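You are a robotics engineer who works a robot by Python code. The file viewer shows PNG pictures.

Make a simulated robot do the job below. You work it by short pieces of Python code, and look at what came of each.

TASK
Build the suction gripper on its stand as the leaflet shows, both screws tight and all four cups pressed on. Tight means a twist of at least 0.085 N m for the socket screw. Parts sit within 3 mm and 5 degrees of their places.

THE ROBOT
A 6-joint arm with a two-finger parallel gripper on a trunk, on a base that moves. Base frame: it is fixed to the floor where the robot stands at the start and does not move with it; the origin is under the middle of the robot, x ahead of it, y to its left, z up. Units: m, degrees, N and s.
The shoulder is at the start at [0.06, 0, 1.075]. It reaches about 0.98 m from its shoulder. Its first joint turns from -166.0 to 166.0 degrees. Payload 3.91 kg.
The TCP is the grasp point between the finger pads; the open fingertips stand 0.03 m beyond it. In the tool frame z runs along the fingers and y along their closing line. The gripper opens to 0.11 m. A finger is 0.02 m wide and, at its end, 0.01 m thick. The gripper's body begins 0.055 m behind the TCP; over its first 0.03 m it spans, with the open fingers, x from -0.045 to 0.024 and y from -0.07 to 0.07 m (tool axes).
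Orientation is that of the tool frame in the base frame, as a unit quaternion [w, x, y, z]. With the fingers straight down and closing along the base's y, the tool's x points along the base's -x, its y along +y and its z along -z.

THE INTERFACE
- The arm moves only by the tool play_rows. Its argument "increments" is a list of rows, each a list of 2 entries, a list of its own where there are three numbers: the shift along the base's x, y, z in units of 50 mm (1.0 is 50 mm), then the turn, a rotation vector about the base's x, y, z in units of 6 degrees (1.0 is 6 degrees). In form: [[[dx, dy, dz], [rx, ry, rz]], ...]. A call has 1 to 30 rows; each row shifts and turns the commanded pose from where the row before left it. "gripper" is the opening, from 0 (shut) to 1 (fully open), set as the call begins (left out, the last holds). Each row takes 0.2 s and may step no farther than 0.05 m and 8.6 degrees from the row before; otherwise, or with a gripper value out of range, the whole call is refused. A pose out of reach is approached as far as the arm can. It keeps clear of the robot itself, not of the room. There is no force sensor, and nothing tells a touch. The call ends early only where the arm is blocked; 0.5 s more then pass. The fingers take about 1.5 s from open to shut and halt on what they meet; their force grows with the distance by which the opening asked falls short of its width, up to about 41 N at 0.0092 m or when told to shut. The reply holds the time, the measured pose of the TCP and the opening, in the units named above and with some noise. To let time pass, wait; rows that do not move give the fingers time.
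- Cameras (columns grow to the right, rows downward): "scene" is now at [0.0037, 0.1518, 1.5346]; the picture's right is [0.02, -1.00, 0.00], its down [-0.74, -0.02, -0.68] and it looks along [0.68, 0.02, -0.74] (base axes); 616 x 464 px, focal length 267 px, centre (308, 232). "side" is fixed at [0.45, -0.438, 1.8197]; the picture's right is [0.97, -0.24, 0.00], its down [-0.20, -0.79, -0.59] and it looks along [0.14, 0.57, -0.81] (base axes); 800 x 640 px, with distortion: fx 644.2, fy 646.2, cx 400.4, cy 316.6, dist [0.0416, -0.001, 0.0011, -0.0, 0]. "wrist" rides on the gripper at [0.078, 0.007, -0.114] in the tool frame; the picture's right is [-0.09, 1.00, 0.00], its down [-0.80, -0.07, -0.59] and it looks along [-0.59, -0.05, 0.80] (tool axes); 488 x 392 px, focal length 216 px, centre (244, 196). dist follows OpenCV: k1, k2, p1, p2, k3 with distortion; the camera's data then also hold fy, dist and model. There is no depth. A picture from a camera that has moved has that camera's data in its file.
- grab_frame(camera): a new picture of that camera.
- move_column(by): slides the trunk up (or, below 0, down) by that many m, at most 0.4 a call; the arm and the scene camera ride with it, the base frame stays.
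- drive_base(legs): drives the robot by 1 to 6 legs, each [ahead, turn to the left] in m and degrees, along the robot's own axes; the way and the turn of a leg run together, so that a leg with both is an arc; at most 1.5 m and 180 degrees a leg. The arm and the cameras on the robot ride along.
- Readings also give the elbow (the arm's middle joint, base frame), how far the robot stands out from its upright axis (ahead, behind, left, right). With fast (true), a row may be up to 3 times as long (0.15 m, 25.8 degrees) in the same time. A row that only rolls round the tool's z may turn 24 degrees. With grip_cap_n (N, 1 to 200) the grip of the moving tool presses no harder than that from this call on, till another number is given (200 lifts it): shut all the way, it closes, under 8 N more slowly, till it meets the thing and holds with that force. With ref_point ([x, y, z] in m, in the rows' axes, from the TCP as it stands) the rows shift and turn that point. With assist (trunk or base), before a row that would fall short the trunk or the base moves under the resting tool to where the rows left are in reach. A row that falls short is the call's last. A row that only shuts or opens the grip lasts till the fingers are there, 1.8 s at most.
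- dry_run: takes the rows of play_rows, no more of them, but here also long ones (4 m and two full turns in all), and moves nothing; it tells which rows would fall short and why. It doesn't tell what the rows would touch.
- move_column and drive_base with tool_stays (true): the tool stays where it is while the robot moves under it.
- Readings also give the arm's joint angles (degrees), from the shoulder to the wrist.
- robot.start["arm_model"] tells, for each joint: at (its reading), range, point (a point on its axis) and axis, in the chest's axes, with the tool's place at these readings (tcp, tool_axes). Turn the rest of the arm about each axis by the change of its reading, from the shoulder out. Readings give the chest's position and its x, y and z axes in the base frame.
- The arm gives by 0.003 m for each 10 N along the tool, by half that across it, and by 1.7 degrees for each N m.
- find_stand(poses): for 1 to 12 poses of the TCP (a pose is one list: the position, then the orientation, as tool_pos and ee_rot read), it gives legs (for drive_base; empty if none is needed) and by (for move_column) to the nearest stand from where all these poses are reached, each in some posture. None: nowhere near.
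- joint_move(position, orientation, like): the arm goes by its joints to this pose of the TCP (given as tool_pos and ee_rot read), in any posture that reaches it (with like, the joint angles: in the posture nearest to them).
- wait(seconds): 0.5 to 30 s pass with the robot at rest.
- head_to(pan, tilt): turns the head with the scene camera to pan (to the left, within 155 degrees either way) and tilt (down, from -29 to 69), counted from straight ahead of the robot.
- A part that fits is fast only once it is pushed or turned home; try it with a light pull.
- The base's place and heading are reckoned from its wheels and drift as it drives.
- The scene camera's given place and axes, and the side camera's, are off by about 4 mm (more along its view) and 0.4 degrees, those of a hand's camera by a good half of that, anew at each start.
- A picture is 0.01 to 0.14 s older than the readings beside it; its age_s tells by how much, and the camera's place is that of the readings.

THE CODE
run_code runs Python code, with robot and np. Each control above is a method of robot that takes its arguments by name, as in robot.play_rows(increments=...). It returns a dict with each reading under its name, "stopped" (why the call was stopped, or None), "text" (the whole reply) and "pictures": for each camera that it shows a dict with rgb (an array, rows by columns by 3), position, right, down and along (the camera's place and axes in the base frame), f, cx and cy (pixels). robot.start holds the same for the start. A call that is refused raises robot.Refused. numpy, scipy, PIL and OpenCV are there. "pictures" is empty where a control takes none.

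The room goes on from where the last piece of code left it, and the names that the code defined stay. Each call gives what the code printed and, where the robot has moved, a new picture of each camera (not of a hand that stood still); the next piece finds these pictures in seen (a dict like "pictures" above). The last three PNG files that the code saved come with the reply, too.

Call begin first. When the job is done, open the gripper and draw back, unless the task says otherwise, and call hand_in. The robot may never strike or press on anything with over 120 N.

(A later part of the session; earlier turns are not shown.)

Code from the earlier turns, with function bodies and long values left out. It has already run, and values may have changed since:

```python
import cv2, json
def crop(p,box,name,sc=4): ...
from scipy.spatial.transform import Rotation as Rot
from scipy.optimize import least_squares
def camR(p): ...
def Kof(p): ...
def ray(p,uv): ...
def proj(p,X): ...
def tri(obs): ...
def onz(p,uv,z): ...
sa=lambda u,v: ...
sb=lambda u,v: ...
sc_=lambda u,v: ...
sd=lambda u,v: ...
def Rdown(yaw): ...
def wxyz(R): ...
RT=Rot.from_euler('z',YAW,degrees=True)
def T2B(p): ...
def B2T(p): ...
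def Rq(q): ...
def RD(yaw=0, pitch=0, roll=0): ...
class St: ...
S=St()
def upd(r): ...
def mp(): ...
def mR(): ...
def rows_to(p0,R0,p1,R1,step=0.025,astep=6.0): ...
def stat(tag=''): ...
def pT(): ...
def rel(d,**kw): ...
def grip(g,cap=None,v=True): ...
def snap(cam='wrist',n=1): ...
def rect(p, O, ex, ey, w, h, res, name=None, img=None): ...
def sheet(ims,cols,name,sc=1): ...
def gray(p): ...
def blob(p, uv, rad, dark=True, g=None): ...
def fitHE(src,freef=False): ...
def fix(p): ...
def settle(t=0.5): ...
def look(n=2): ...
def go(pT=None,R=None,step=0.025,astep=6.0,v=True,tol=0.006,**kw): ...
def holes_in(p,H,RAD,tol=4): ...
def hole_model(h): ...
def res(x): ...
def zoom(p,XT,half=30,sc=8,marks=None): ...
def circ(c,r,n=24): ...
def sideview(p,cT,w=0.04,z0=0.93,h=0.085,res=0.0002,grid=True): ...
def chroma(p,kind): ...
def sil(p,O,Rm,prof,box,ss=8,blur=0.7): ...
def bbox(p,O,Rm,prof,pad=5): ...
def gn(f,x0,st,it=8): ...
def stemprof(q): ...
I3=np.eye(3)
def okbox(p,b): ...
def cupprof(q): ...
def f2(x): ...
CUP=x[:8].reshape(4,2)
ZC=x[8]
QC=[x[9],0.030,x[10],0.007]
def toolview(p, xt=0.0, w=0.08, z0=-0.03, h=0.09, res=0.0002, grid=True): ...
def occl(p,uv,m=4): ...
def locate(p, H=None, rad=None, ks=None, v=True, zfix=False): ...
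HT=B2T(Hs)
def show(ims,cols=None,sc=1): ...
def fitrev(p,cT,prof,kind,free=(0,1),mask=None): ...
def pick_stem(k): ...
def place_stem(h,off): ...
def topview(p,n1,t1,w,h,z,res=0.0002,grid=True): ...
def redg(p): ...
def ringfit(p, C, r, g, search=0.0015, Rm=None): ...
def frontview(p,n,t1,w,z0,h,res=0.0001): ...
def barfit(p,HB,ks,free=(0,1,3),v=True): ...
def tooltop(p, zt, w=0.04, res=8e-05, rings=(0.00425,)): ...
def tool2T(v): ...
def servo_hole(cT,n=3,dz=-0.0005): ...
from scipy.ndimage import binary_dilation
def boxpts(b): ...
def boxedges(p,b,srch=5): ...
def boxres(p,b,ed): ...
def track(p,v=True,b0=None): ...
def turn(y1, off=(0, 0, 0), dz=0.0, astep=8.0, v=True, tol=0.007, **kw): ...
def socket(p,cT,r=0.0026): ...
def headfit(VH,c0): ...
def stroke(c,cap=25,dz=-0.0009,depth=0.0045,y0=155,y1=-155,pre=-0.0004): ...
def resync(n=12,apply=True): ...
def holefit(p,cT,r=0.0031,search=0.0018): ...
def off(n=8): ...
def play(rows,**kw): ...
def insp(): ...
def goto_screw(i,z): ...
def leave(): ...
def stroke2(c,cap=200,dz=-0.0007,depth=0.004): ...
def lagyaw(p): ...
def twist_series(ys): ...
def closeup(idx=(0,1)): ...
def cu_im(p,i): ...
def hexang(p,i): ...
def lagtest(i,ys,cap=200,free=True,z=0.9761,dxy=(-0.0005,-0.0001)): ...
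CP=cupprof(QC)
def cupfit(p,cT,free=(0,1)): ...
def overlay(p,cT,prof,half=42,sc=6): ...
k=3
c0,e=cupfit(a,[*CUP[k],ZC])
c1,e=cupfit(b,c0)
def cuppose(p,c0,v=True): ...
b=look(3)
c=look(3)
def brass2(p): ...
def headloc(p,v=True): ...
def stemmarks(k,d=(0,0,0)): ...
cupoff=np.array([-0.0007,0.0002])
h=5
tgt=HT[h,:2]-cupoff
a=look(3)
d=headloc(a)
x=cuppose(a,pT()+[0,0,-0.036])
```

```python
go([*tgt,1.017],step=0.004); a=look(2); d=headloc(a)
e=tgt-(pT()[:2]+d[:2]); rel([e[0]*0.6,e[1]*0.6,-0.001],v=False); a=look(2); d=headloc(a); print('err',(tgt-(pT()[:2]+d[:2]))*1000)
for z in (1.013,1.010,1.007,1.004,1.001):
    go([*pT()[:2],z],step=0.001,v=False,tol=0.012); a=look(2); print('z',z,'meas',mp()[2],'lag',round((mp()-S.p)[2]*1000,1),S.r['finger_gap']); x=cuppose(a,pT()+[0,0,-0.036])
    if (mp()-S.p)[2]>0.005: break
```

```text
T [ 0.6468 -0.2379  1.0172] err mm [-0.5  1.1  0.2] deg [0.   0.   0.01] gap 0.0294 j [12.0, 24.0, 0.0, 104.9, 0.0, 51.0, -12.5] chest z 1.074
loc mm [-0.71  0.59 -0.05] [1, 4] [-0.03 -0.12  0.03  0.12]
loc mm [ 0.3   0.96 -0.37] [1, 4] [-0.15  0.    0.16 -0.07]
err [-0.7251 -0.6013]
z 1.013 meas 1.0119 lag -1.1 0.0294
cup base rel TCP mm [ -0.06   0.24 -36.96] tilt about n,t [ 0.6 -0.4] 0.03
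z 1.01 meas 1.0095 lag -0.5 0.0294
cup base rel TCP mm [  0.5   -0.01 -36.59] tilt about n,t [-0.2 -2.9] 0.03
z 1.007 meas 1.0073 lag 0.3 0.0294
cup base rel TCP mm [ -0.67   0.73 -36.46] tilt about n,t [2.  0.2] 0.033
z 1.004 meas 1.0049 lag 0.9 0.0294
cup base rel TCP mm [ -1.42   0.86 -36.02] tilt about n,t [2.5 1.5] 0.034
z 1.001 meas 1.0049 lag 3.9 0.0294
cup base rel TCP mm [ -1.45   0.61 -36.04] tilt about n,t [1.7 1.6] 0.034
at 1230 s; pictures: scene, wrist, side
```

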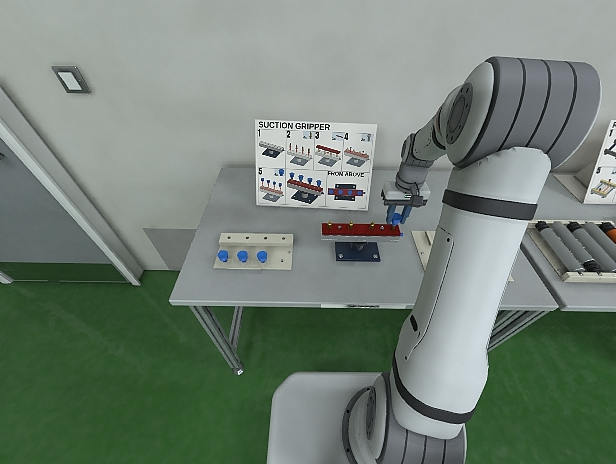

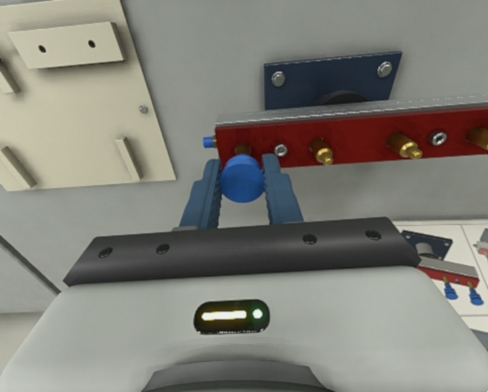

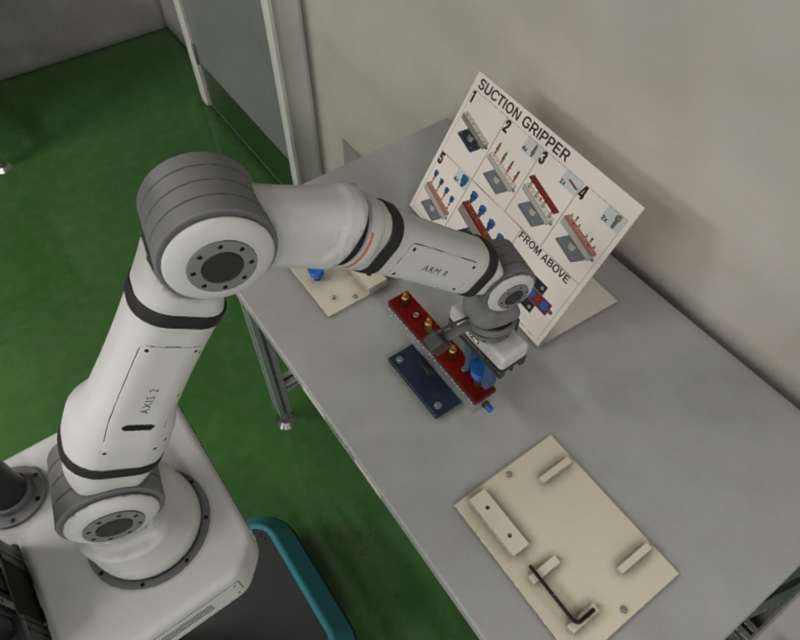

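```python
grip(0.0,cap=200,v=False)
for z in (0.999,0.997,0.995,0.993):
    go([*pT()[:2],z],step=0.001,v=False,tol=0.016); a=look(2); print('z',z,'meas',mp()[2],'lag',round((mp()-S.p)[2]*1000,1),S.r['finger_gap']); x=cuppose(a,pT()+[0,0,-0.036])
```

```text
z 0.999 meas 1.0048 lag 5.8 0.0287
cup base rel TCP mm [ -1.54   0.7  -36.05] tilt about n,t [1.9 1.8] 0.033
z 0.997 meas 1.0048 lag 7.8 0.0287
cup base rel TCP mm [ -1.49   0.94 -35.97] tilt about n,t [2.8 1.4] 0.036
z 0.995 meas 1.0048 lag 9.8 0.0287
cup base rel TCP mm [ -1.55   0.86 -35.95] tilt about n,t [2.5 1.5] 0.035
z 0.993 meas 1.0048 lag 11.8 0.0287
cup base rel TCP mm [ -1.7    0.56 -36.08] tilt about n,t [1.4 2.3] 0.033
at 1235 s; pictures: scene, wrist, side
```

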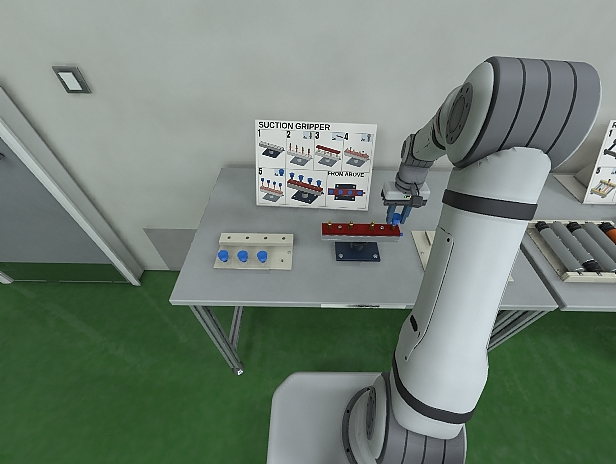

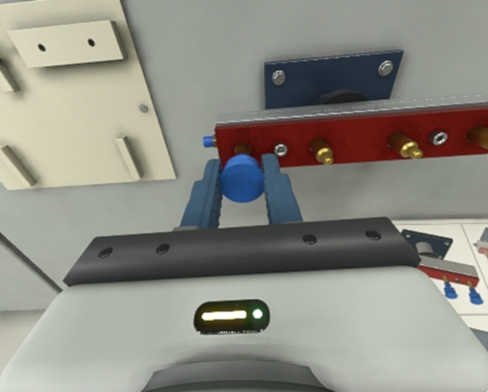

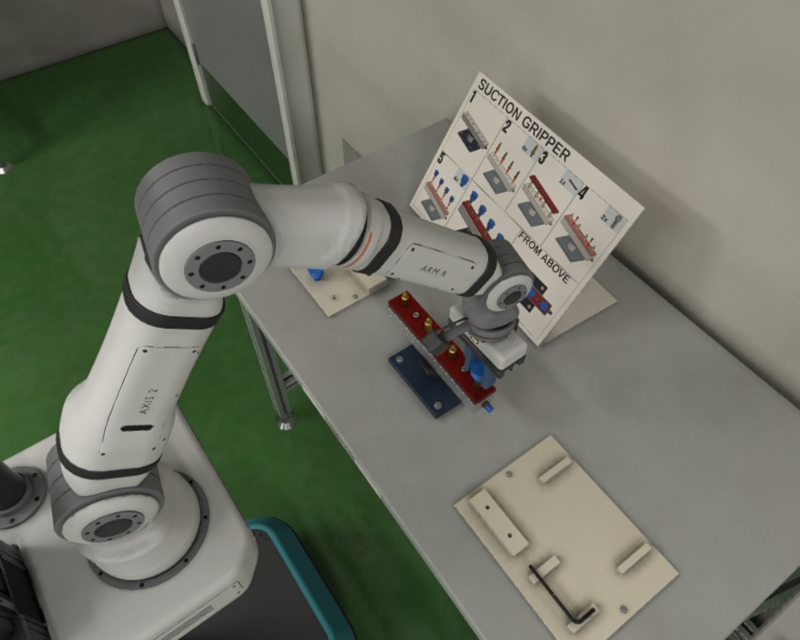

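```python
for z in (1.004,1.0055,1.0065,1.0075,1.0045):
    go([*pT()[:2],z],step=0.0015,v=False,tol=0.016); settle(); print('z',z,'meas',mp()[2],'lag',round((mp()-S.p)[2]*1000,1),S.r['finger_gap'])
```

```text
z 1.004 meas 1.0048 lag 0.8 0.0287
z 1.0055 meas 1.0048 lag -0.7 0.0287
z 1.0065 meas 1.0048 lag -1.7 0.0287
z 1.0075 meas 1.0048 lag -2.7 0.0287
z 1.0045 meas 1.0048 lag 0.3 0.0287
at 1242 s; pictures: scene, wrist, side
```

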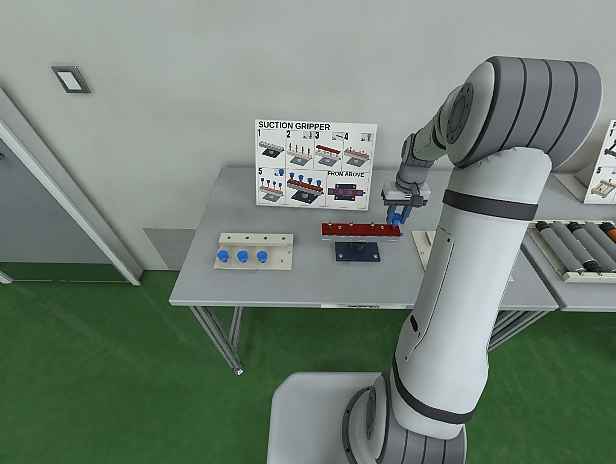

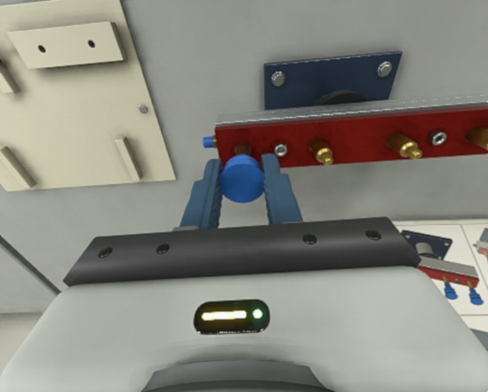

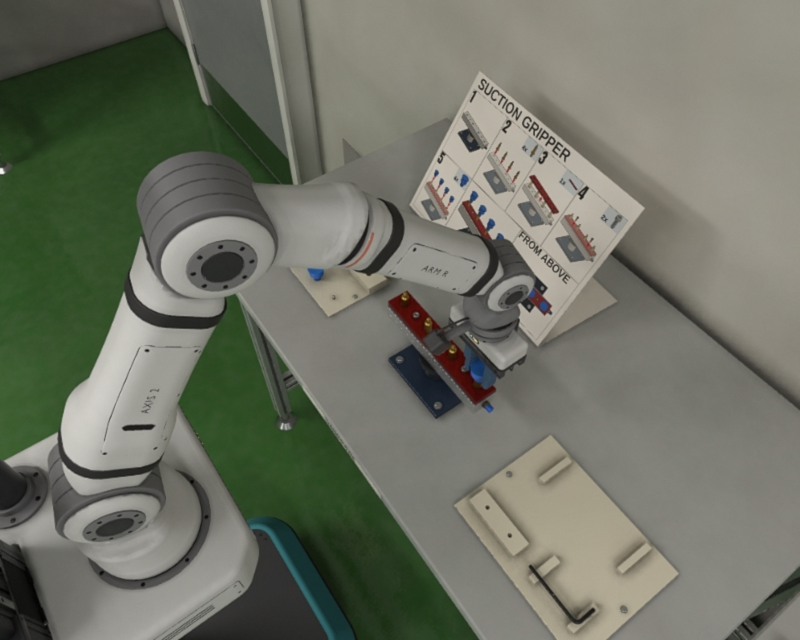

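```python
grip(0.046); settle(); go([*pT()[:2],1.07],step=0.012,v=False); grip(0.09,v=False)
go([0.61,-0.25,1.07],RD(40,0),v=False)
go([0.625,-0.26,1.035],RD(40,48)); a=look(4)
show([sideview(a,HT[k],w=0.045,z0=1.01,h=0.075,res=0.0001) for k in (3,5)])
go([0.61,-0.25,1.08],RD(40,0),v=False); go([0.61,-0.2,1.08],RD(0,0))
```

```text
grip T [ 0.6478 -0.2395  1.0047] err mm [ 0.2 -0.2  0.2] deg [-0.13 -0.09  0.01] gap 0.0458 j [12.0, 25.1, 0.0, 105.5, -0.2, 49.3, -12.4] chest z 1.0746
 T [ 0.6247 -0.2598  1.035 ] err mm [-0.3  0.2  0. ] deg [-0.13  0.04  0.13] gap 0.0905 j [32.1, 19.2, 0.0, 122.5, 71.2, 48.4, -128.0] chest z 1.0747
 T [ 0.6102 -0.1995  1.0811] err mm [0.2 0.5 1.1] deg [-0.32  0.18  0.01] gap 0.0905 j [8.1, 14.2, 0.0, 108.6, -0.3, 57.3, -8.6] chest z 1.0746
at 1254 s; pictures: scene, wrist, side, v047.png
```

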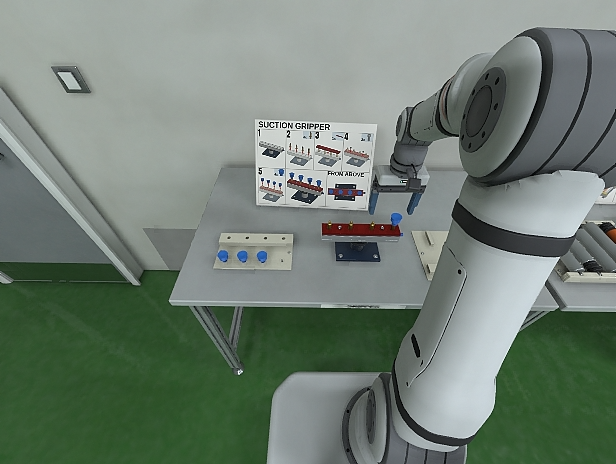

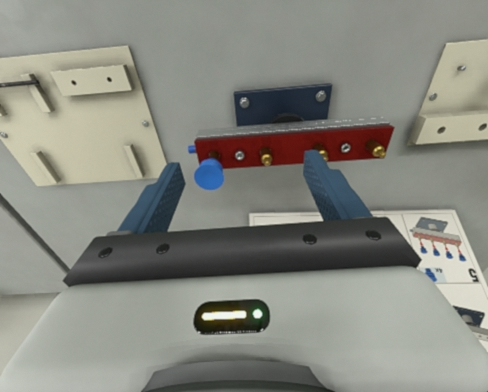

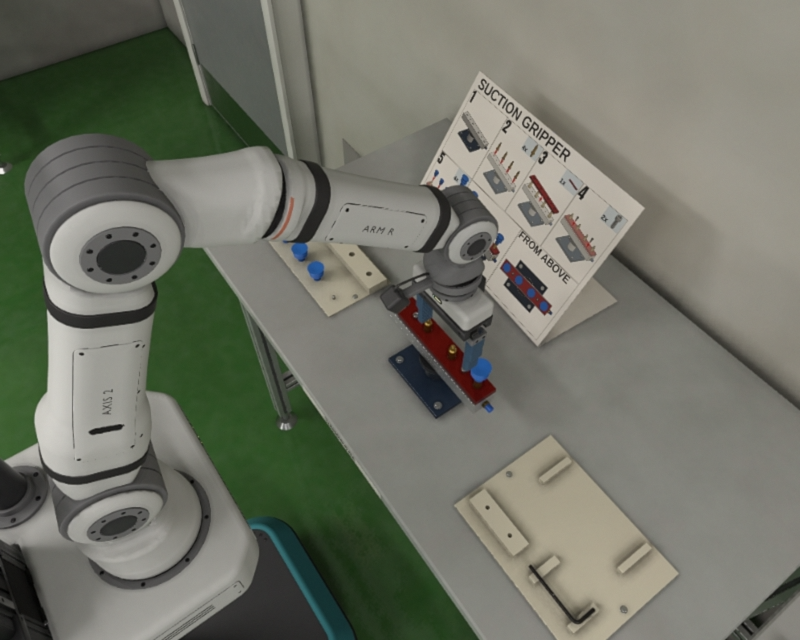

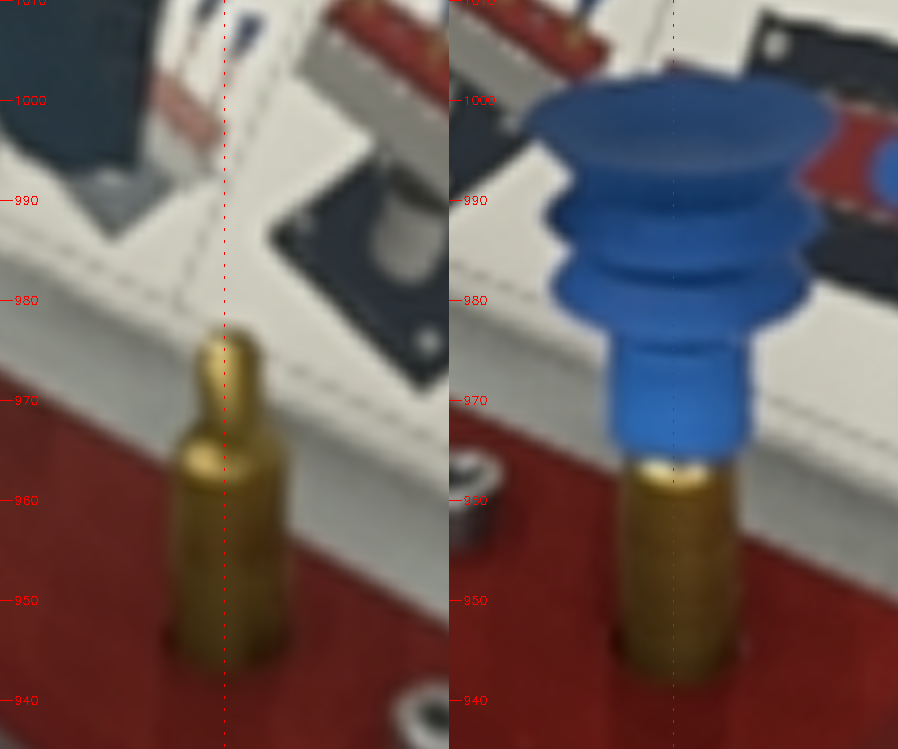

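```python
show([sideview(a,HT[k],w=0.03,z0=0.965,h=0.03,res=0.00006) for k in (1,4)])
def pick_cup(k):
    go([*pT()[:2],1.08],v=False); go([*CUP[k],1.08],step=0.04,v=False); grip(0.044,v=False); go([*CUP[k],0.935],v=False)
    a=look(2); c0,e=cupfit(a,[*CUP[k],ZC]); assert e<0.08 and np.abs(c0[:2]-CUP[k]).max()<0.005
    go([*c0[:2],0.892],step=0.008,v=False); b=look(2); c1,e=cupfit(b,c0); d=c1-pT(); print('cup off',d*1000,e)
    if np.abs(d[:2]).max()>0.0005:
        rel([d[0]*0.5,d[1]*0.5,0],v=False)
    grip(0.0,cap=25); settle(); c=look(2); c2,e=cupfit(c,c1); print('held off',(c2-pT())*1000,e); off=(c2-pT())[:2]
    rel([0,0,0.015],step=0.003,v=False); rel([0,0,0.04],step=0.01,v=False); d=look(2); c3,e=cupfit(d,c2+[0,0,0.055]); print('lifted off',(c3-pT())*1000,e)
    assert e<0.08
    return (c3-pT())[:2]
def place_cup(h,off):
    tgt=HT[h,:2]-off
    go([*pT()[:2],1.08],v=False); go([*tgt,1.08],step=0.035,v=False); go([*tgt,1.04],step=0.01,v=False); a=look(2); d=headloc(a)
    im=zoom(a,HT[h]+[0,0,0.03],25,10,stemmarks(h,d))
    go([*tgt,1.018],step=0.004,v=False)
    for i in range(3):
        a=look(2); d=headloc(a); e=tgt-(pT()[:2]+d[:2]); print('err',e*1000)
        if np.abs(e).max()<0.0005: break
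        rel([e[0]*0.5,e[1]*0.5,-0.0007],v=False)
    for z in (1.010,1.006):
        go([*pT()[:2],z],step=0.001,v=False,tol=0.005); print('z',z,'meas',mp()[2])
    grip(0.0,cap=200,v=False)
    for z in (1.002,0.998,0.995,1.004,1.0075,1.0045):
        go([*pT()[:2],z],step=0.001,v=False,tol=0.016); settle(); print('z',z,'meas',mp()[2],'lag',round((mp()-S.p)[2]*1000,1),S.r['finger_gap'])
    return im
def release_cup():
    grip(0.046,v=False); settle(); go([*pT()[:2],1.08],step=0.012)
off=pick_cup(2); im=place_cup(3,off); show([im])
```

```text
cup off [ -0.5025  -0.7732 -36.3293] 0.046907302
grip T [0.5933 0.1594 0.8929] err mm [1.1 1.4 0.9] deg [-0.18  0.27  0.26] gap 0.0293 j [-33.5, 37.6, 0.0, 105.2, -0.2, 37.5, 33.0] chest z 1.0747
held off [ -0.0164   0.0462 -36.3293] 0.038544796
lifted off [  0.0873  -0.0516 -36.3293] 0.055059355
loc mm [-0.2   0.21 -0.15] [1, 4] [-0.11 -0.29  0.11  0.27]
loc mm [ 0.24  0.43 -0.12] [1, 4] [-0.07 -0.25  0.07  0.23]
err [-0.2438 -0.4263]
z 1.01 meas 1.0121
z 1.006 meas 1.0059
z 1.002 meas 1.0056 lag 3.6 0.0286
z 0.998 meas 1.0056 lag 7.6 0.0286
z 0.995 meas 1.0056 lag 10.6 0.0286
z 1.004 meas 1.0056 lag 1.6 0.0286
z 1.0075 meas 1.0092 lag 1.7 0.0286
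z 1.0045 meas 1.0045 lag 0.0 0.0286
at 1290 s; pictures: scene, wrist, side, v048.png, v049.png
```

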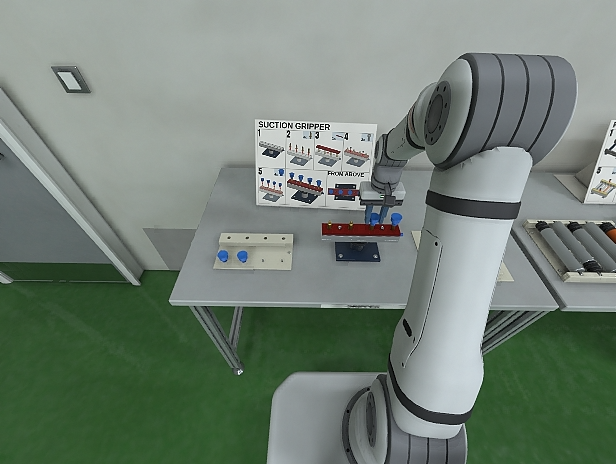

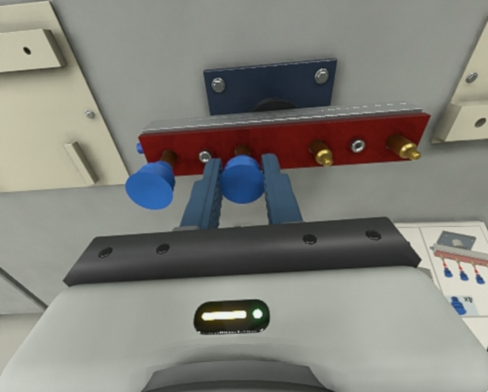

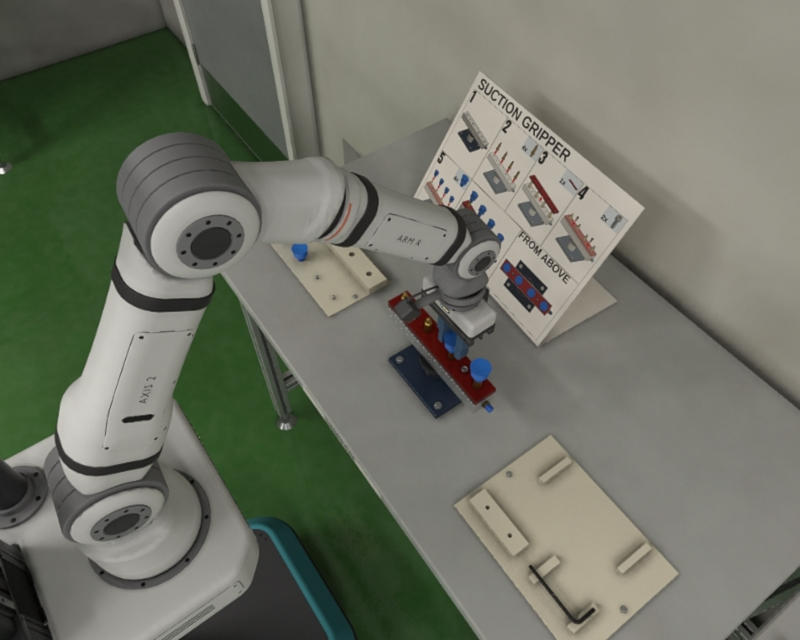

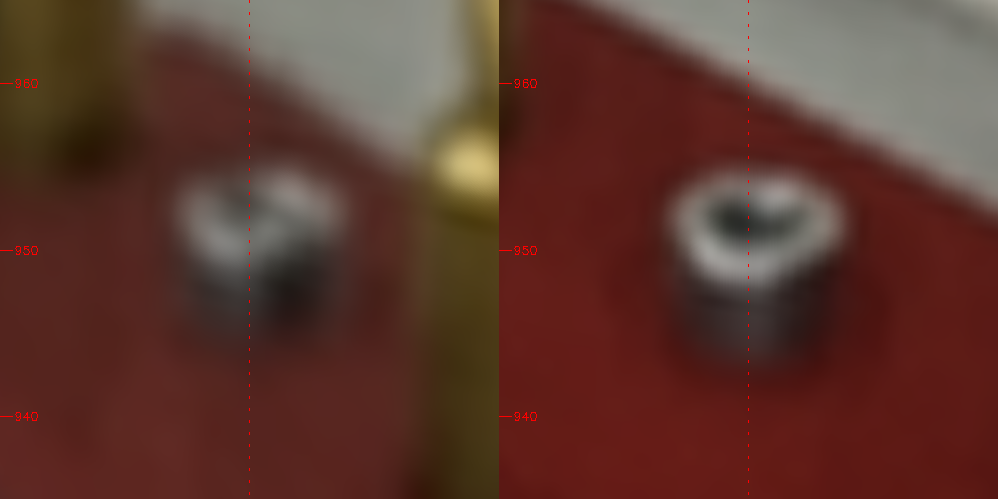

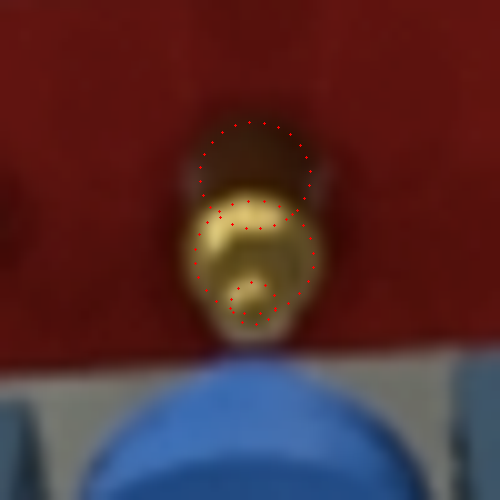

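```python
def pz(z,step=0.001):
    go([*pT()[:2],z],step=step,v=False,tol=0.016); settle(); a=fix(snap('wrist',1)); d=headloc(a,v=False)
    print('z',z,'meas',mp()[2],'lag',round((mp()-S.p)[2]*1000,1),'xy err',np.round(B2T(mp()-S.p)[:2]*1000,1),S.r['finger_gap'],'chest',S.r['chest position'][2])
for z in (1.002,0.999,0.995,1.002,1.003,1.004,1.0045,1.005,1.0055,1.006): pz(z)
```

```text
Traceback (most recent call last):
  File "code77", line 5, in <module>
    for z in (1.002,0.999,0.995,1.002,1.003,1.004,1.0045,1.005,1.0055,1.006): pz(z)
                                                                              ~~^^^
  File "code77", line 3, in pz
    go([*pT()[:2],z],step=step,v=False,tol=0.016); settle(); a=fix(snap('wrist',1)); d=headloc(a,v=False)
                                                                                       ~~~~~~~^^^^^^^^^^^
  File "code71", line 16, in headloc
    o=least_squares(rs,np.zeros(3))
  File "code71", line 15, in rs
    def rs(d): return np.r_[np.concatenate([proj(p,T2B(X-d/1000))[0]-uv for X,uv,_ in ob]),d*[0.02,0.02,0.6]]
                            ~~~~~~~~~~~~~~^^^^^^^^^^^^^^^^^^^^^^^^^^^^^^^^^^^^^^^^^^^^^^^^
ValueError: need at least one array to concatenate
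at 1292 s; pictures: scene, wrist, side
```

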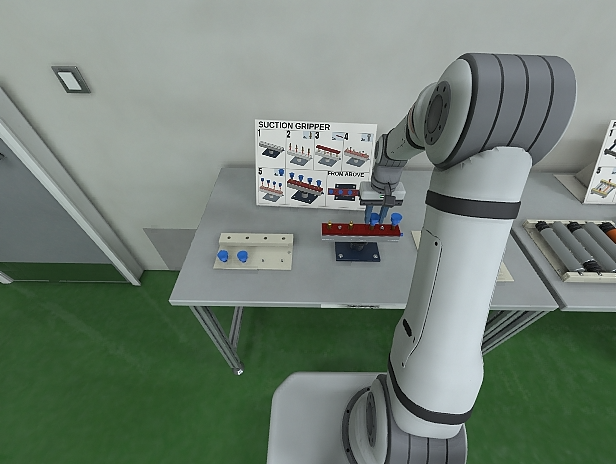

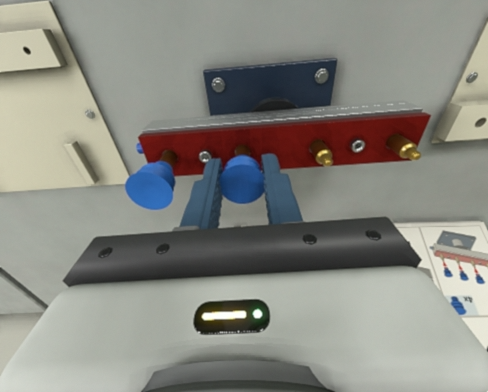

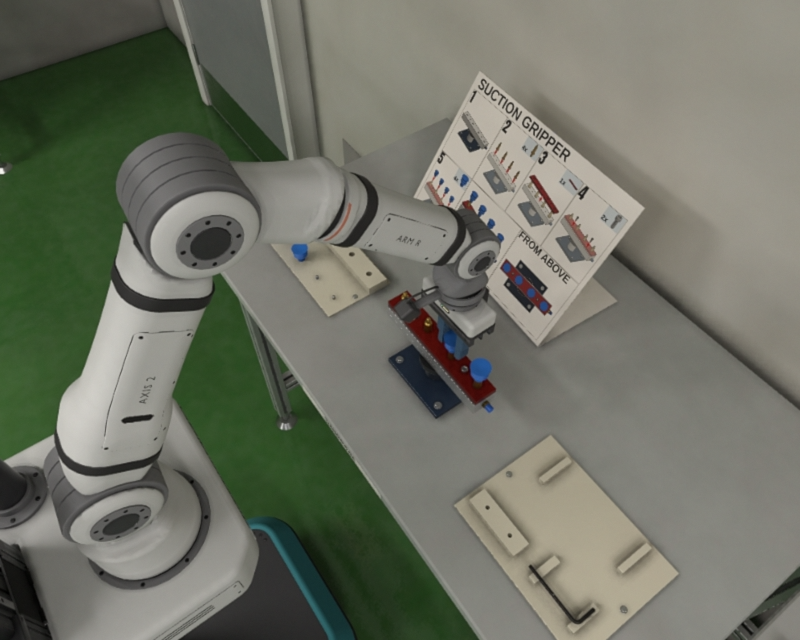

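```python
def rise(ref,p,Xs):
    # true camera shift (table frame, mm) from ref to p, by patches round the points Xs
    A=[];B=[]
    for X in Xs:
        u,v=proj(ref,T2B(X))[0]; x0,y0=int(u)-12,int(v)-12
        if x0<8 or y0<8 or x0>455: continue
        t=gray(ref)[y0:y0+24,x0:x0+24]; W=np.array([[1,0,x0],[0,1,y0]],np.float32)
        m=cv2.matchTemplate(gray(p)[y0-8:y0+32,x0-8:x0+32],t,cv2.TM_CCOEFF_NORMED); iy,ix=np.unravel_index(m.argmax(),m.shape); W[0,2]+=ix-8; W[1,2]+=iy-8
        try: _,W=cv2.findTransformECC(t,gray(p),W,cv2.MOTION_TRANSLATION,(3,50,1e-5),None,3)
        except Exception: continue
        J=np.array([(proj(ref,T2B(X-e*0.001))[0]-[u,v]) for e in np.eye(3)]).T
        A.append(J); B.append(W[:,2]-[x0,y0])
    A=np.r_[np.concatenate(A),[[1.5,0,0],[0,1.5,0]]]; B=np.r_[np.concatenate(B),0,0]
    return np.linalg.lstsq(A,B,rcond=None)[0]
XS=[np.array([*HT[1,:2],0.951]),np.array([*HT[4,:2],0.951])]
def pz(z,ref,step=0.001,Xs=None):
    go([*pT()[:2],z],step=step,v=False,tol=0.016); settle(); a=fix(snap('wrist',1)); d=rise(ref,a,Xs or XS)
    print('z',z,'meas',mp()[2],'lag',round((mp()-S.p)[2]*1000,1),'cam rise',round(float(d[2]),2),S.r['finger_gap'],'chest',S.r['chest position'][2]); return d[2]
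ref=look(2); ref=dict(ref); ref['position']=ref['position']+[0,0,0.003]
XS2=[XS[0],np.array([*HT[2,:2],0.966]),np.array([*HT[0,:2],0.966])]
for z in (0.999,0.995,1.002,1.003,1.004,1.0045,1.005,1.0055,1.006,1.0065,1.007):
    if pz(z,ref,Xs=XS2)>0.7: break
```

```text
z 0.999 meas 1.0043 lag 5.3 cam rise 0.03 0.0286 chest 1.0748
z 0.995 meas 1.0043 lag 9.3 cam rise 0.05 0.0286 chest 1.075
z 1.002 meas 1.0044 lag 2.4 cam rise 0.52 0.0286 chest 1.0754
z 1.003 meas 1.0044 lag 1.4 cam rise 0.56 0.0286 chest 1.0755
z 1.004 meas 1.0044 lag 0.4 cam rise 0.5 0.0286 chest 1.0755
z 1.0045 meas 1.0045 lag 0.0 cam rise 0.48 0.0286 chest 1.0754
z 1.005 meas 1.0045 lag -0.5 cam rise 0.55 0.0286 chest 1.0754
z 1.0055 meas 1.0061 lag 0.6 cam rise 1.44 0.0286 chest 1.0754
at 1302 s; pictures: scene, wrist, side
```

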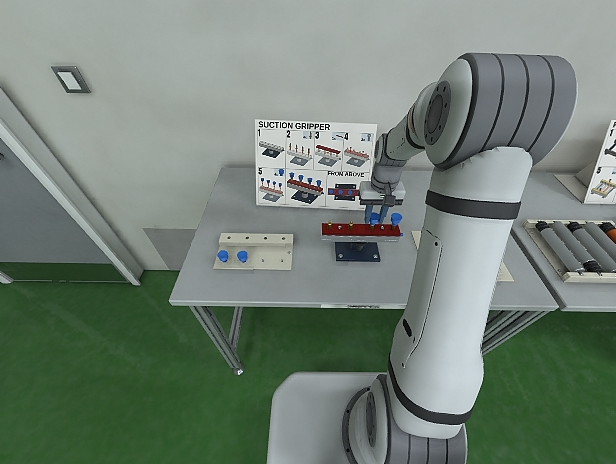

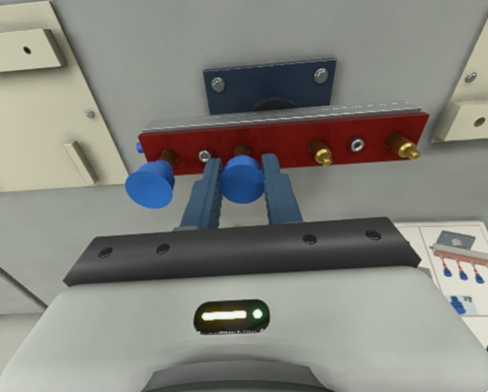

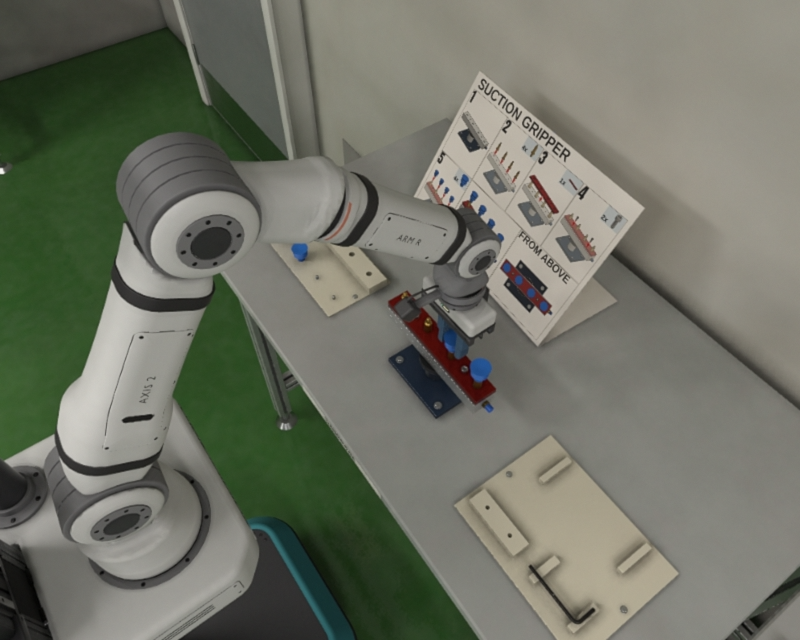

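```python
go([*pT()[:2],1.019],step=0.001,v=False); 
def curve(zs,Xs):
    out=[]; prev=look(1); zc=pT()[2]; acc=np.zeros(3); z0=zc
    for z in zs:
        go([*pT()[:2],z],step=0.001,v=False,tol=0.02); a=look(1)
        ref=dict(prev); ref['position']=prev['position']
        acc=acc+rise2(ref,a,Xs); prev=a
        out.append((z,z0+acc[2]/1000,mp()[2],acc[0],acc[1]))
    return np.array(out)
def rise2(ref,p,Xs):
    A=[];B=[]
    for X in Xs:
        u,v=proj(ref,T2B(X))[0]; x0,y0=int(u)-10,int(v)-10
        if x0<8 or y0<8 or x0>455: continue
        t=gray(ref)[y0:y0+20,x0:x0+20]; W=np.array([[1,0,x0],[0,1,y0]],np.float32)
        m=cv2.matchTemplate(gray(p)[y0-6:y0+26,x0-6:x0+26],t,cv2.TM_CCOEFF_NORMED); iy,ix=np.unravel_index(m.argmax(),m.shape); W[0,2]+=ix-6; W[1,2]+=iy-6
        try: _,W=cv2.findTransformECC(t,gray(p),W,cv2.MOTION_TRANSLATION,(3,50,1e-5),None,3)
        except Exception: continue
        J=np.array([(proj(ref,T2B(X-e*0.001))[0]-[u,v]) for e in np.eye(3)]).T
        A.append(J); B.append(W[:,2]-[x0,y0])
    A=np.r_[np.concatenate(A),[[0.05,0,0],[0,0.05,0]]]; B=np.r_[np.concatenate(B),0,0]
    return np.linalg.lstsq(A,B,rcond=None)[0]
XS3=XS2+[np.array([*HT[5,:2],0.990])]
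zs=list(np.round(np.arange(1.018,0.9995,-0.001),4))+[0.998,0.996,0.994,0.992]+[0.996,1.0]+list(np.round(np.arange(1.002,1.0165,0.001),4))
C=curve(zs,XS3)
for r_ in C: print('cmd %.4f cam %.4f (lag %+.1f) meas lag %+.1f  lateral %+.1f %+.1f'%(r_[0],r_[1],(r_[1]-r_[0])*1000,(r_[2]-r_[0])*1000,r_[3],r_[4]))
```

```text
cmd 1.0180 cam 1.0177 (lag -0.3) meas lag -0.8  lateral +0.1 -0.0
cmd 1.0170 cam 1.0171 (lag +0.1) meas lag -0.2  lateral +0.1 +0.2
cmd 1.0160 cam 1.0157 (lag -0.3) meas lag -0.7  lateral +0.3 +0.2
cmd 1.0150 cam 1.0142 (lag -0.8) meas lag +0.2  lateral -0.5 +0.4
cmd 1.0140 cam 1.0136 (lag -0.4) meas lag +0.9  lateral -0.3 +0.4
cmd 1.0130 cam 1.0130 (lag +0.0) meas lag -1.1  lateral -0.1 +0.4
cmd 1.0120 cam 1.0115 (lag -0.5) meas lag +0.6  lateral +0.2 +0.4
cmd 1.0110 cam 1.0103 (lag -0.7) meas lag -1.1  lateral +0.1 +0.2
cmd 1.0100 cam 1.0091 (lag -0.9) meas lag +0.2  lateral +0.1 +0.2
cmd 1.0090 cam 1.0091 (lag +0.1) meas lag +1.3  lateral +0.1 +0.1
cmd 1.0080 cam 1.0078 (lag -0.2) meas lag +1.0  lateral +0.3 +0.2
cmd 1.0070 cam 1.0066 (lag -0.4) meas lag +0.1  lateral -0.6 +0.0
cmd 1.0060 cam 1.0053 (lag -0.7) meas lag -0.9  lateral -0.5 +0.0
cmd 1.0050 cam 1.0047 (lag -0.3) meas lag -0.4  lateral -0.3 +0.1
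cmd 1.0040 cam 1.0042 (lag +0.2) meas lag +1.3  lateral -0.2 -0.3
cmd 1.0030 cam 1.0040 (lag +1.0) meas lag +2.3  lateral -0.1 -0.2
cmd 1.0020 cam 1.0037 (lag +1.7) meas lag +3.3  lateral +0.1 +0.0
cmd 1.0010 cam 1.0034 (lag +2.4) meas lag +4.3  lateral +0.3 +0.1
cmd 1.0000 cam 1.0033 (lag +3.3) meas lag +5.3  lateral +0.3 +0.2
cmd 0.9980 cam 1.0030 (lag +5.0) meas lag +7.3  lateral +0.5 +0.3
cmd 0.9960 cam 1.0031 (lag +7.1) meas lag +9.3  lateral +0.5 +0.2
cmd 0.9940 cam 1.0029 (lag +8.9) meas lag +11.3  lateral +0.6 +0.2
cmd 0.9920 cam 1.0030 (lag +11.0) meas lag +13.3  lateral +0.6 +0.2
cmd 0.9960 cam 1.0032 (lag +7.2) meas lag +9.3  lateral +0.5 +0.0
cmd 1.0000 cam 1.0030 (lag +3.0) meas lag +5.3  lateral +0.5 +0.0
cmd 1.0020 cam 1.0032 (lag +1.2) meas lag +3.3  lateral +0.4 -0.1
cmd 1.0030 cam 1.0031 (lag +0.1) meas lag +2.3  lateral +0.3 -0.0
cmd 1.0040 cam 1.0028 (lag -1.2) meas lag +1.3  lateral +0.5 +0.2
cmd 1.0050 cam 1.0025 (lag -2.5) meas lag +0.3  lateral +0.6 +0.3
cmd 1.0060 cam 1.0026 (lag -3.4) meas lag -0.7  lateral +0.5 +0.3
cmd 1.0070 cam 1.0024 (lag -4.6) meas lag -1.7  lateral +0.5 +0.4
cmd 1.0080 cam 1.0056 (lag -2.4) meas lag -0.7  lateral +0.3 +0.5
cmd 1.0090 cam 1.0063 (lag -2.7) meas lag -0.4  lateral +0.2 +0.6
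cmd 1.0100 cam 1.0071 (lag -2.9) meas lag +0.2  lateral +0.3 +0.5
cmd 1.0110 cam 1.0084 (lag -2.6) meas lag +1.5  lateral +0.7 +0.6
cmd 1.0120 cam 1.0089 (lag -3.1) meas lag -0.7  lateral -0.1 +0.5
cmd 1.0130 cam 1.0099 (lag -3.1) meas lag -0.1  lateral +0.1 +0.8
cmd 1.0140 cam 1.0108 (lag -3.2) meas lag -1.0  lateral +0.2 +0.7
cmd 1.0150 cam 1.0118 (lag -3.2) meas lag -1.1  lateral +0.1 +0.6
cmd 1.0160 cam 1.0133 (lag -2.7) meas lag -0.1  lateral -0.5 +0.6
at 1348 s; pictures: scene, wrist, side
```

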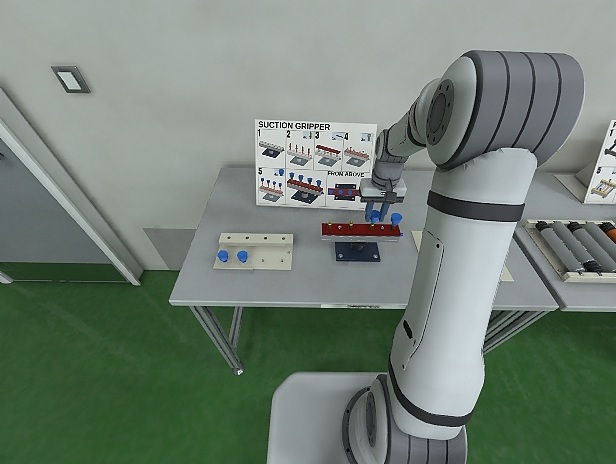

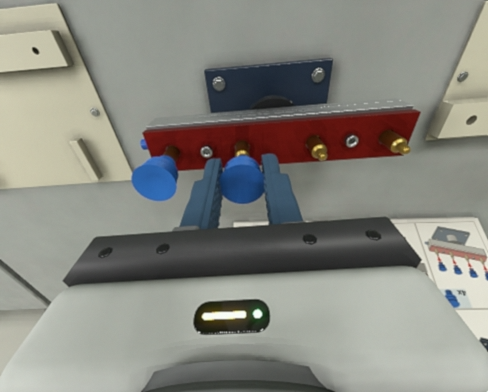

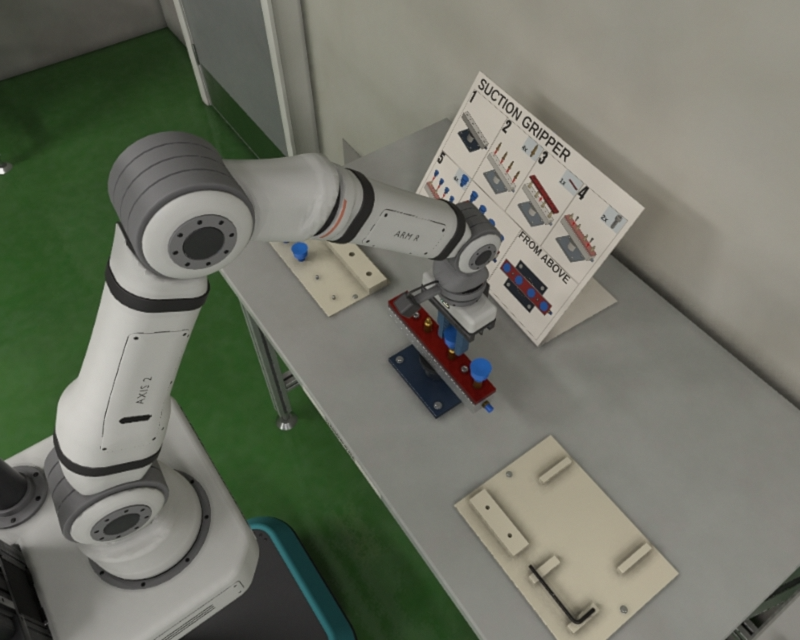

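```python
def press(zlow=0.992,z0=1.005):
    for z in (z0+0.002,z0-0.003,zlow):
        go([*pT()[:2],z],step=0.001,v=False,tol=0.02); settle(); print('z',z,'meas',mp()[2])
    settle(1.0); go([*pT()[:2],z0-0.0005],step=0.001,v=False,tol=0.02); settle()
def cupz(p,h):
    c,e=cupfit(p,np.array([*HT[h,:2],0.968]),(1,2)); return round(float(c[2]),4),round(float(e),3)
def weakpull(h,cap=1.5,up=0.005):
    a=look(2); grip(0.0,cap=cap,v=False); settle(1.5); b=look(2); z0=pT()[2]
    go([*pT()[:2],z0+up],step=0.0007,v=False,tol=0.02); c=look(2); stat()
    print('gap',a['gap'],b['gap'],c['gap'],'cup z',cupz(a,h),cupz(b,h),cupz(c,h))
    return [toolview(p,0.0,w=0.06,z0=-0.03,h=0.1) for p in (a,b,c)]
press(); show(weakpull(3))
```

```text
z 1.007 meas 1.0065
z 1.002 meas 1.0048
z 0.992 meas 1.0047
 T [ 0.6472 -0.1751  1.0069] err mm [-0.1 -0.3 -2.6] deg [-0.22  0.04  0.01] gap 0.0304 j [4.8, 23.6, 0.0, 107.1, -0.2, 49.3, -5.4] chest z 1.0752
gap 0.0286 0.03 0.0304 cup z (0.9679, 0.043) (0.9679, 0.045) (0.9694, 0.047)
at 1366 s; pictures: scene, wrist, side, v050.png
```

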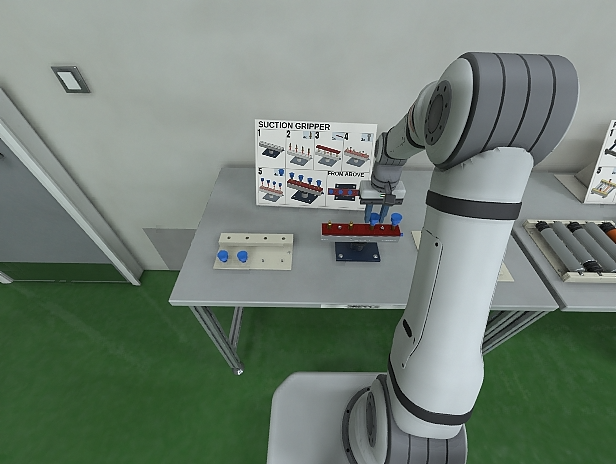

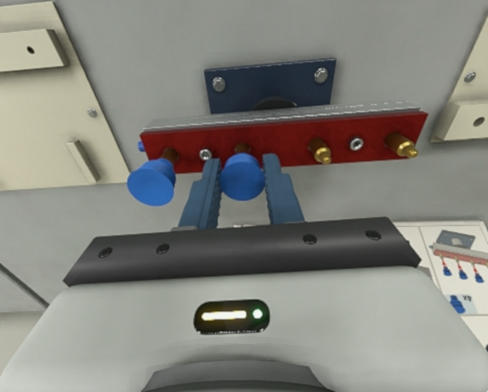

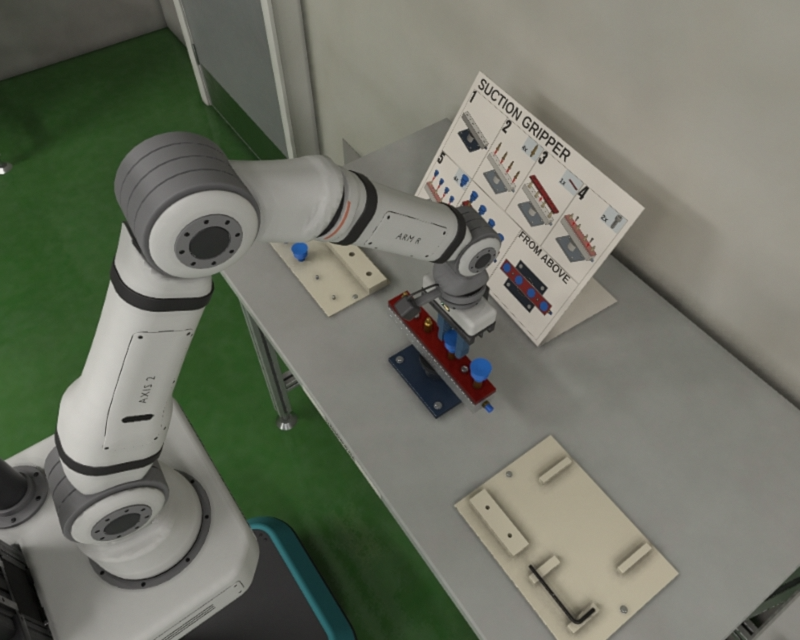

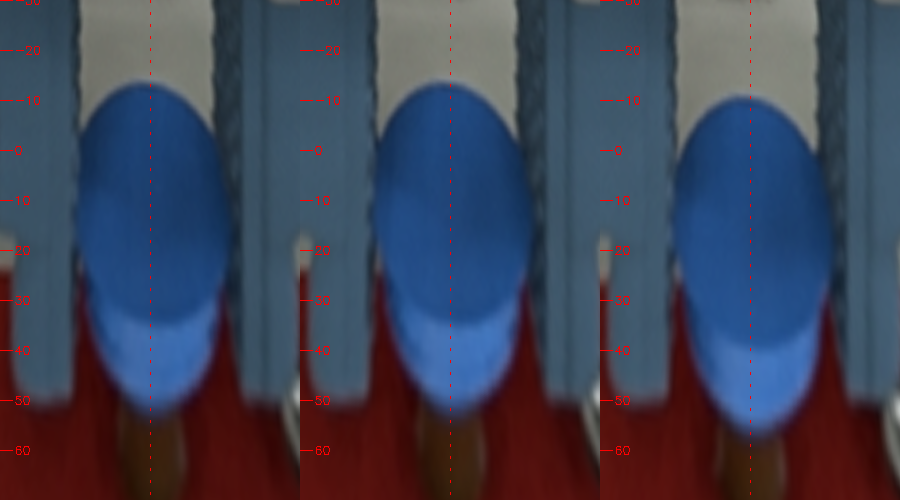

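```python
def finish_cup():
    go([*pT()[:2],pT()[2]-0.0012],v=False,tol=0.02); grip(0.0,cap=200,v=False); settle(); z0=pT()[2]
    for z in (z0-0.004,z0-0.012):
        go([*pT()[:2],z],step=0.001,v=False,tol=0.02); settle(); print('z',round(z,4),'meas',mp()[2])
    zs=mp()[2]; go([*pT()[:2],zs-0.0015],step=0.001,v=False,tol=0.02); release_cup()
finish_cup()
def place_cup(h,off):
    tgt=HT[h,:2]-off
    go([*pT()[:2],1.08],v=False); go([*tgt,1.08],step=0.035,v=False); go([*tgt,1.04],step=0.01,v=False); a=look(2); d=headloc(a)
    im=zoom(a,HT[h]+[0,0,0.03],25,10,stemmarks(h,d))
    go([*tgt,1.018],step=0.004,v=False)
    for i in range(3):
        a=look(2); d=headloc(a); e=tgt-(pT()[:2]+d[:2]); print('err',e*1000)
        if np.abs(e).max()<0.0005: break
        rel([e[0]*0.5,e[1]*0.5,-0.0007],v=False)
    for z in (1.010,1.006):
        go([*pT()[:2],z],step=0.001,v=False,tol=0.005); print('z',z,'meas',mp()[2])
    grip(0.0,cap=200,v=False)
    press()
    return im
off=pick_cup(1); im=place_cup(2,off); show(weakpull(2))
```

```text
z 1.0043 meas 1.0069
z 0.9963 meas 1.0068
 T [ 0.6483 -0.1741  1.0795] err mm [ 0.9  0.7 -0.5] deg [-0.18  0.27  0.01] gap 0.0462 j [4.7, 18.6, 0.0, 102.2, -0.2, 59.3, -5.3] chest z 1.0764
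cup off [ -0.0992   0.2387 -36.3293] 0.03971071
grip T [0.5932 0.2168 0.8911] err mm [ 0.2 -0.7 -0.9] deg [-0.29 -0.29  0.15] gap 0.0291 j [-38.7, 41.0, 0.0, 98.1, -0.6, 40.8, 38.5] chest z 1.0765
held off [ -0.0975   0.0199 -36.3293] 0.037335437
lifted off [ -0.0397  -0.0346 -36.3293] 0.048672747
loc mm [-0.25  0.57 -0.  ] [1] [ 0. -0.]
loc mm [-0.03  0.73  0.  ] [1] [ 0. -0.]
err [ 0.0284 -0.7274]
loc mm [-0.17 -0.   -0.  ] [1] [-0. -0.]
err [0.1567 0.3646]
z 1.01 meas 1.0093
z 1.006 meas 1.0045
z 1.007 meas 1.0066
z 1.002 meas 1.0041
z 0.992 meas 1.0041
 T [ 0.6483 -0.111   1.0069] err mm [-0.1  0.3 -2.6] deg [-0.27 -0.18  0.15] gap 0.0302 j [-2.6, 23.5, 0.0, 107.4, -0.4, 48.9, 2.2] chest z 1.0758
gap 0.0289 0.0302 0.0302 cup z (0.968, 0.039) (0.9681, 0.044) (0.9695, 0.055)
at 1419 s; pictures: scene, wrist, side, v051.png
```

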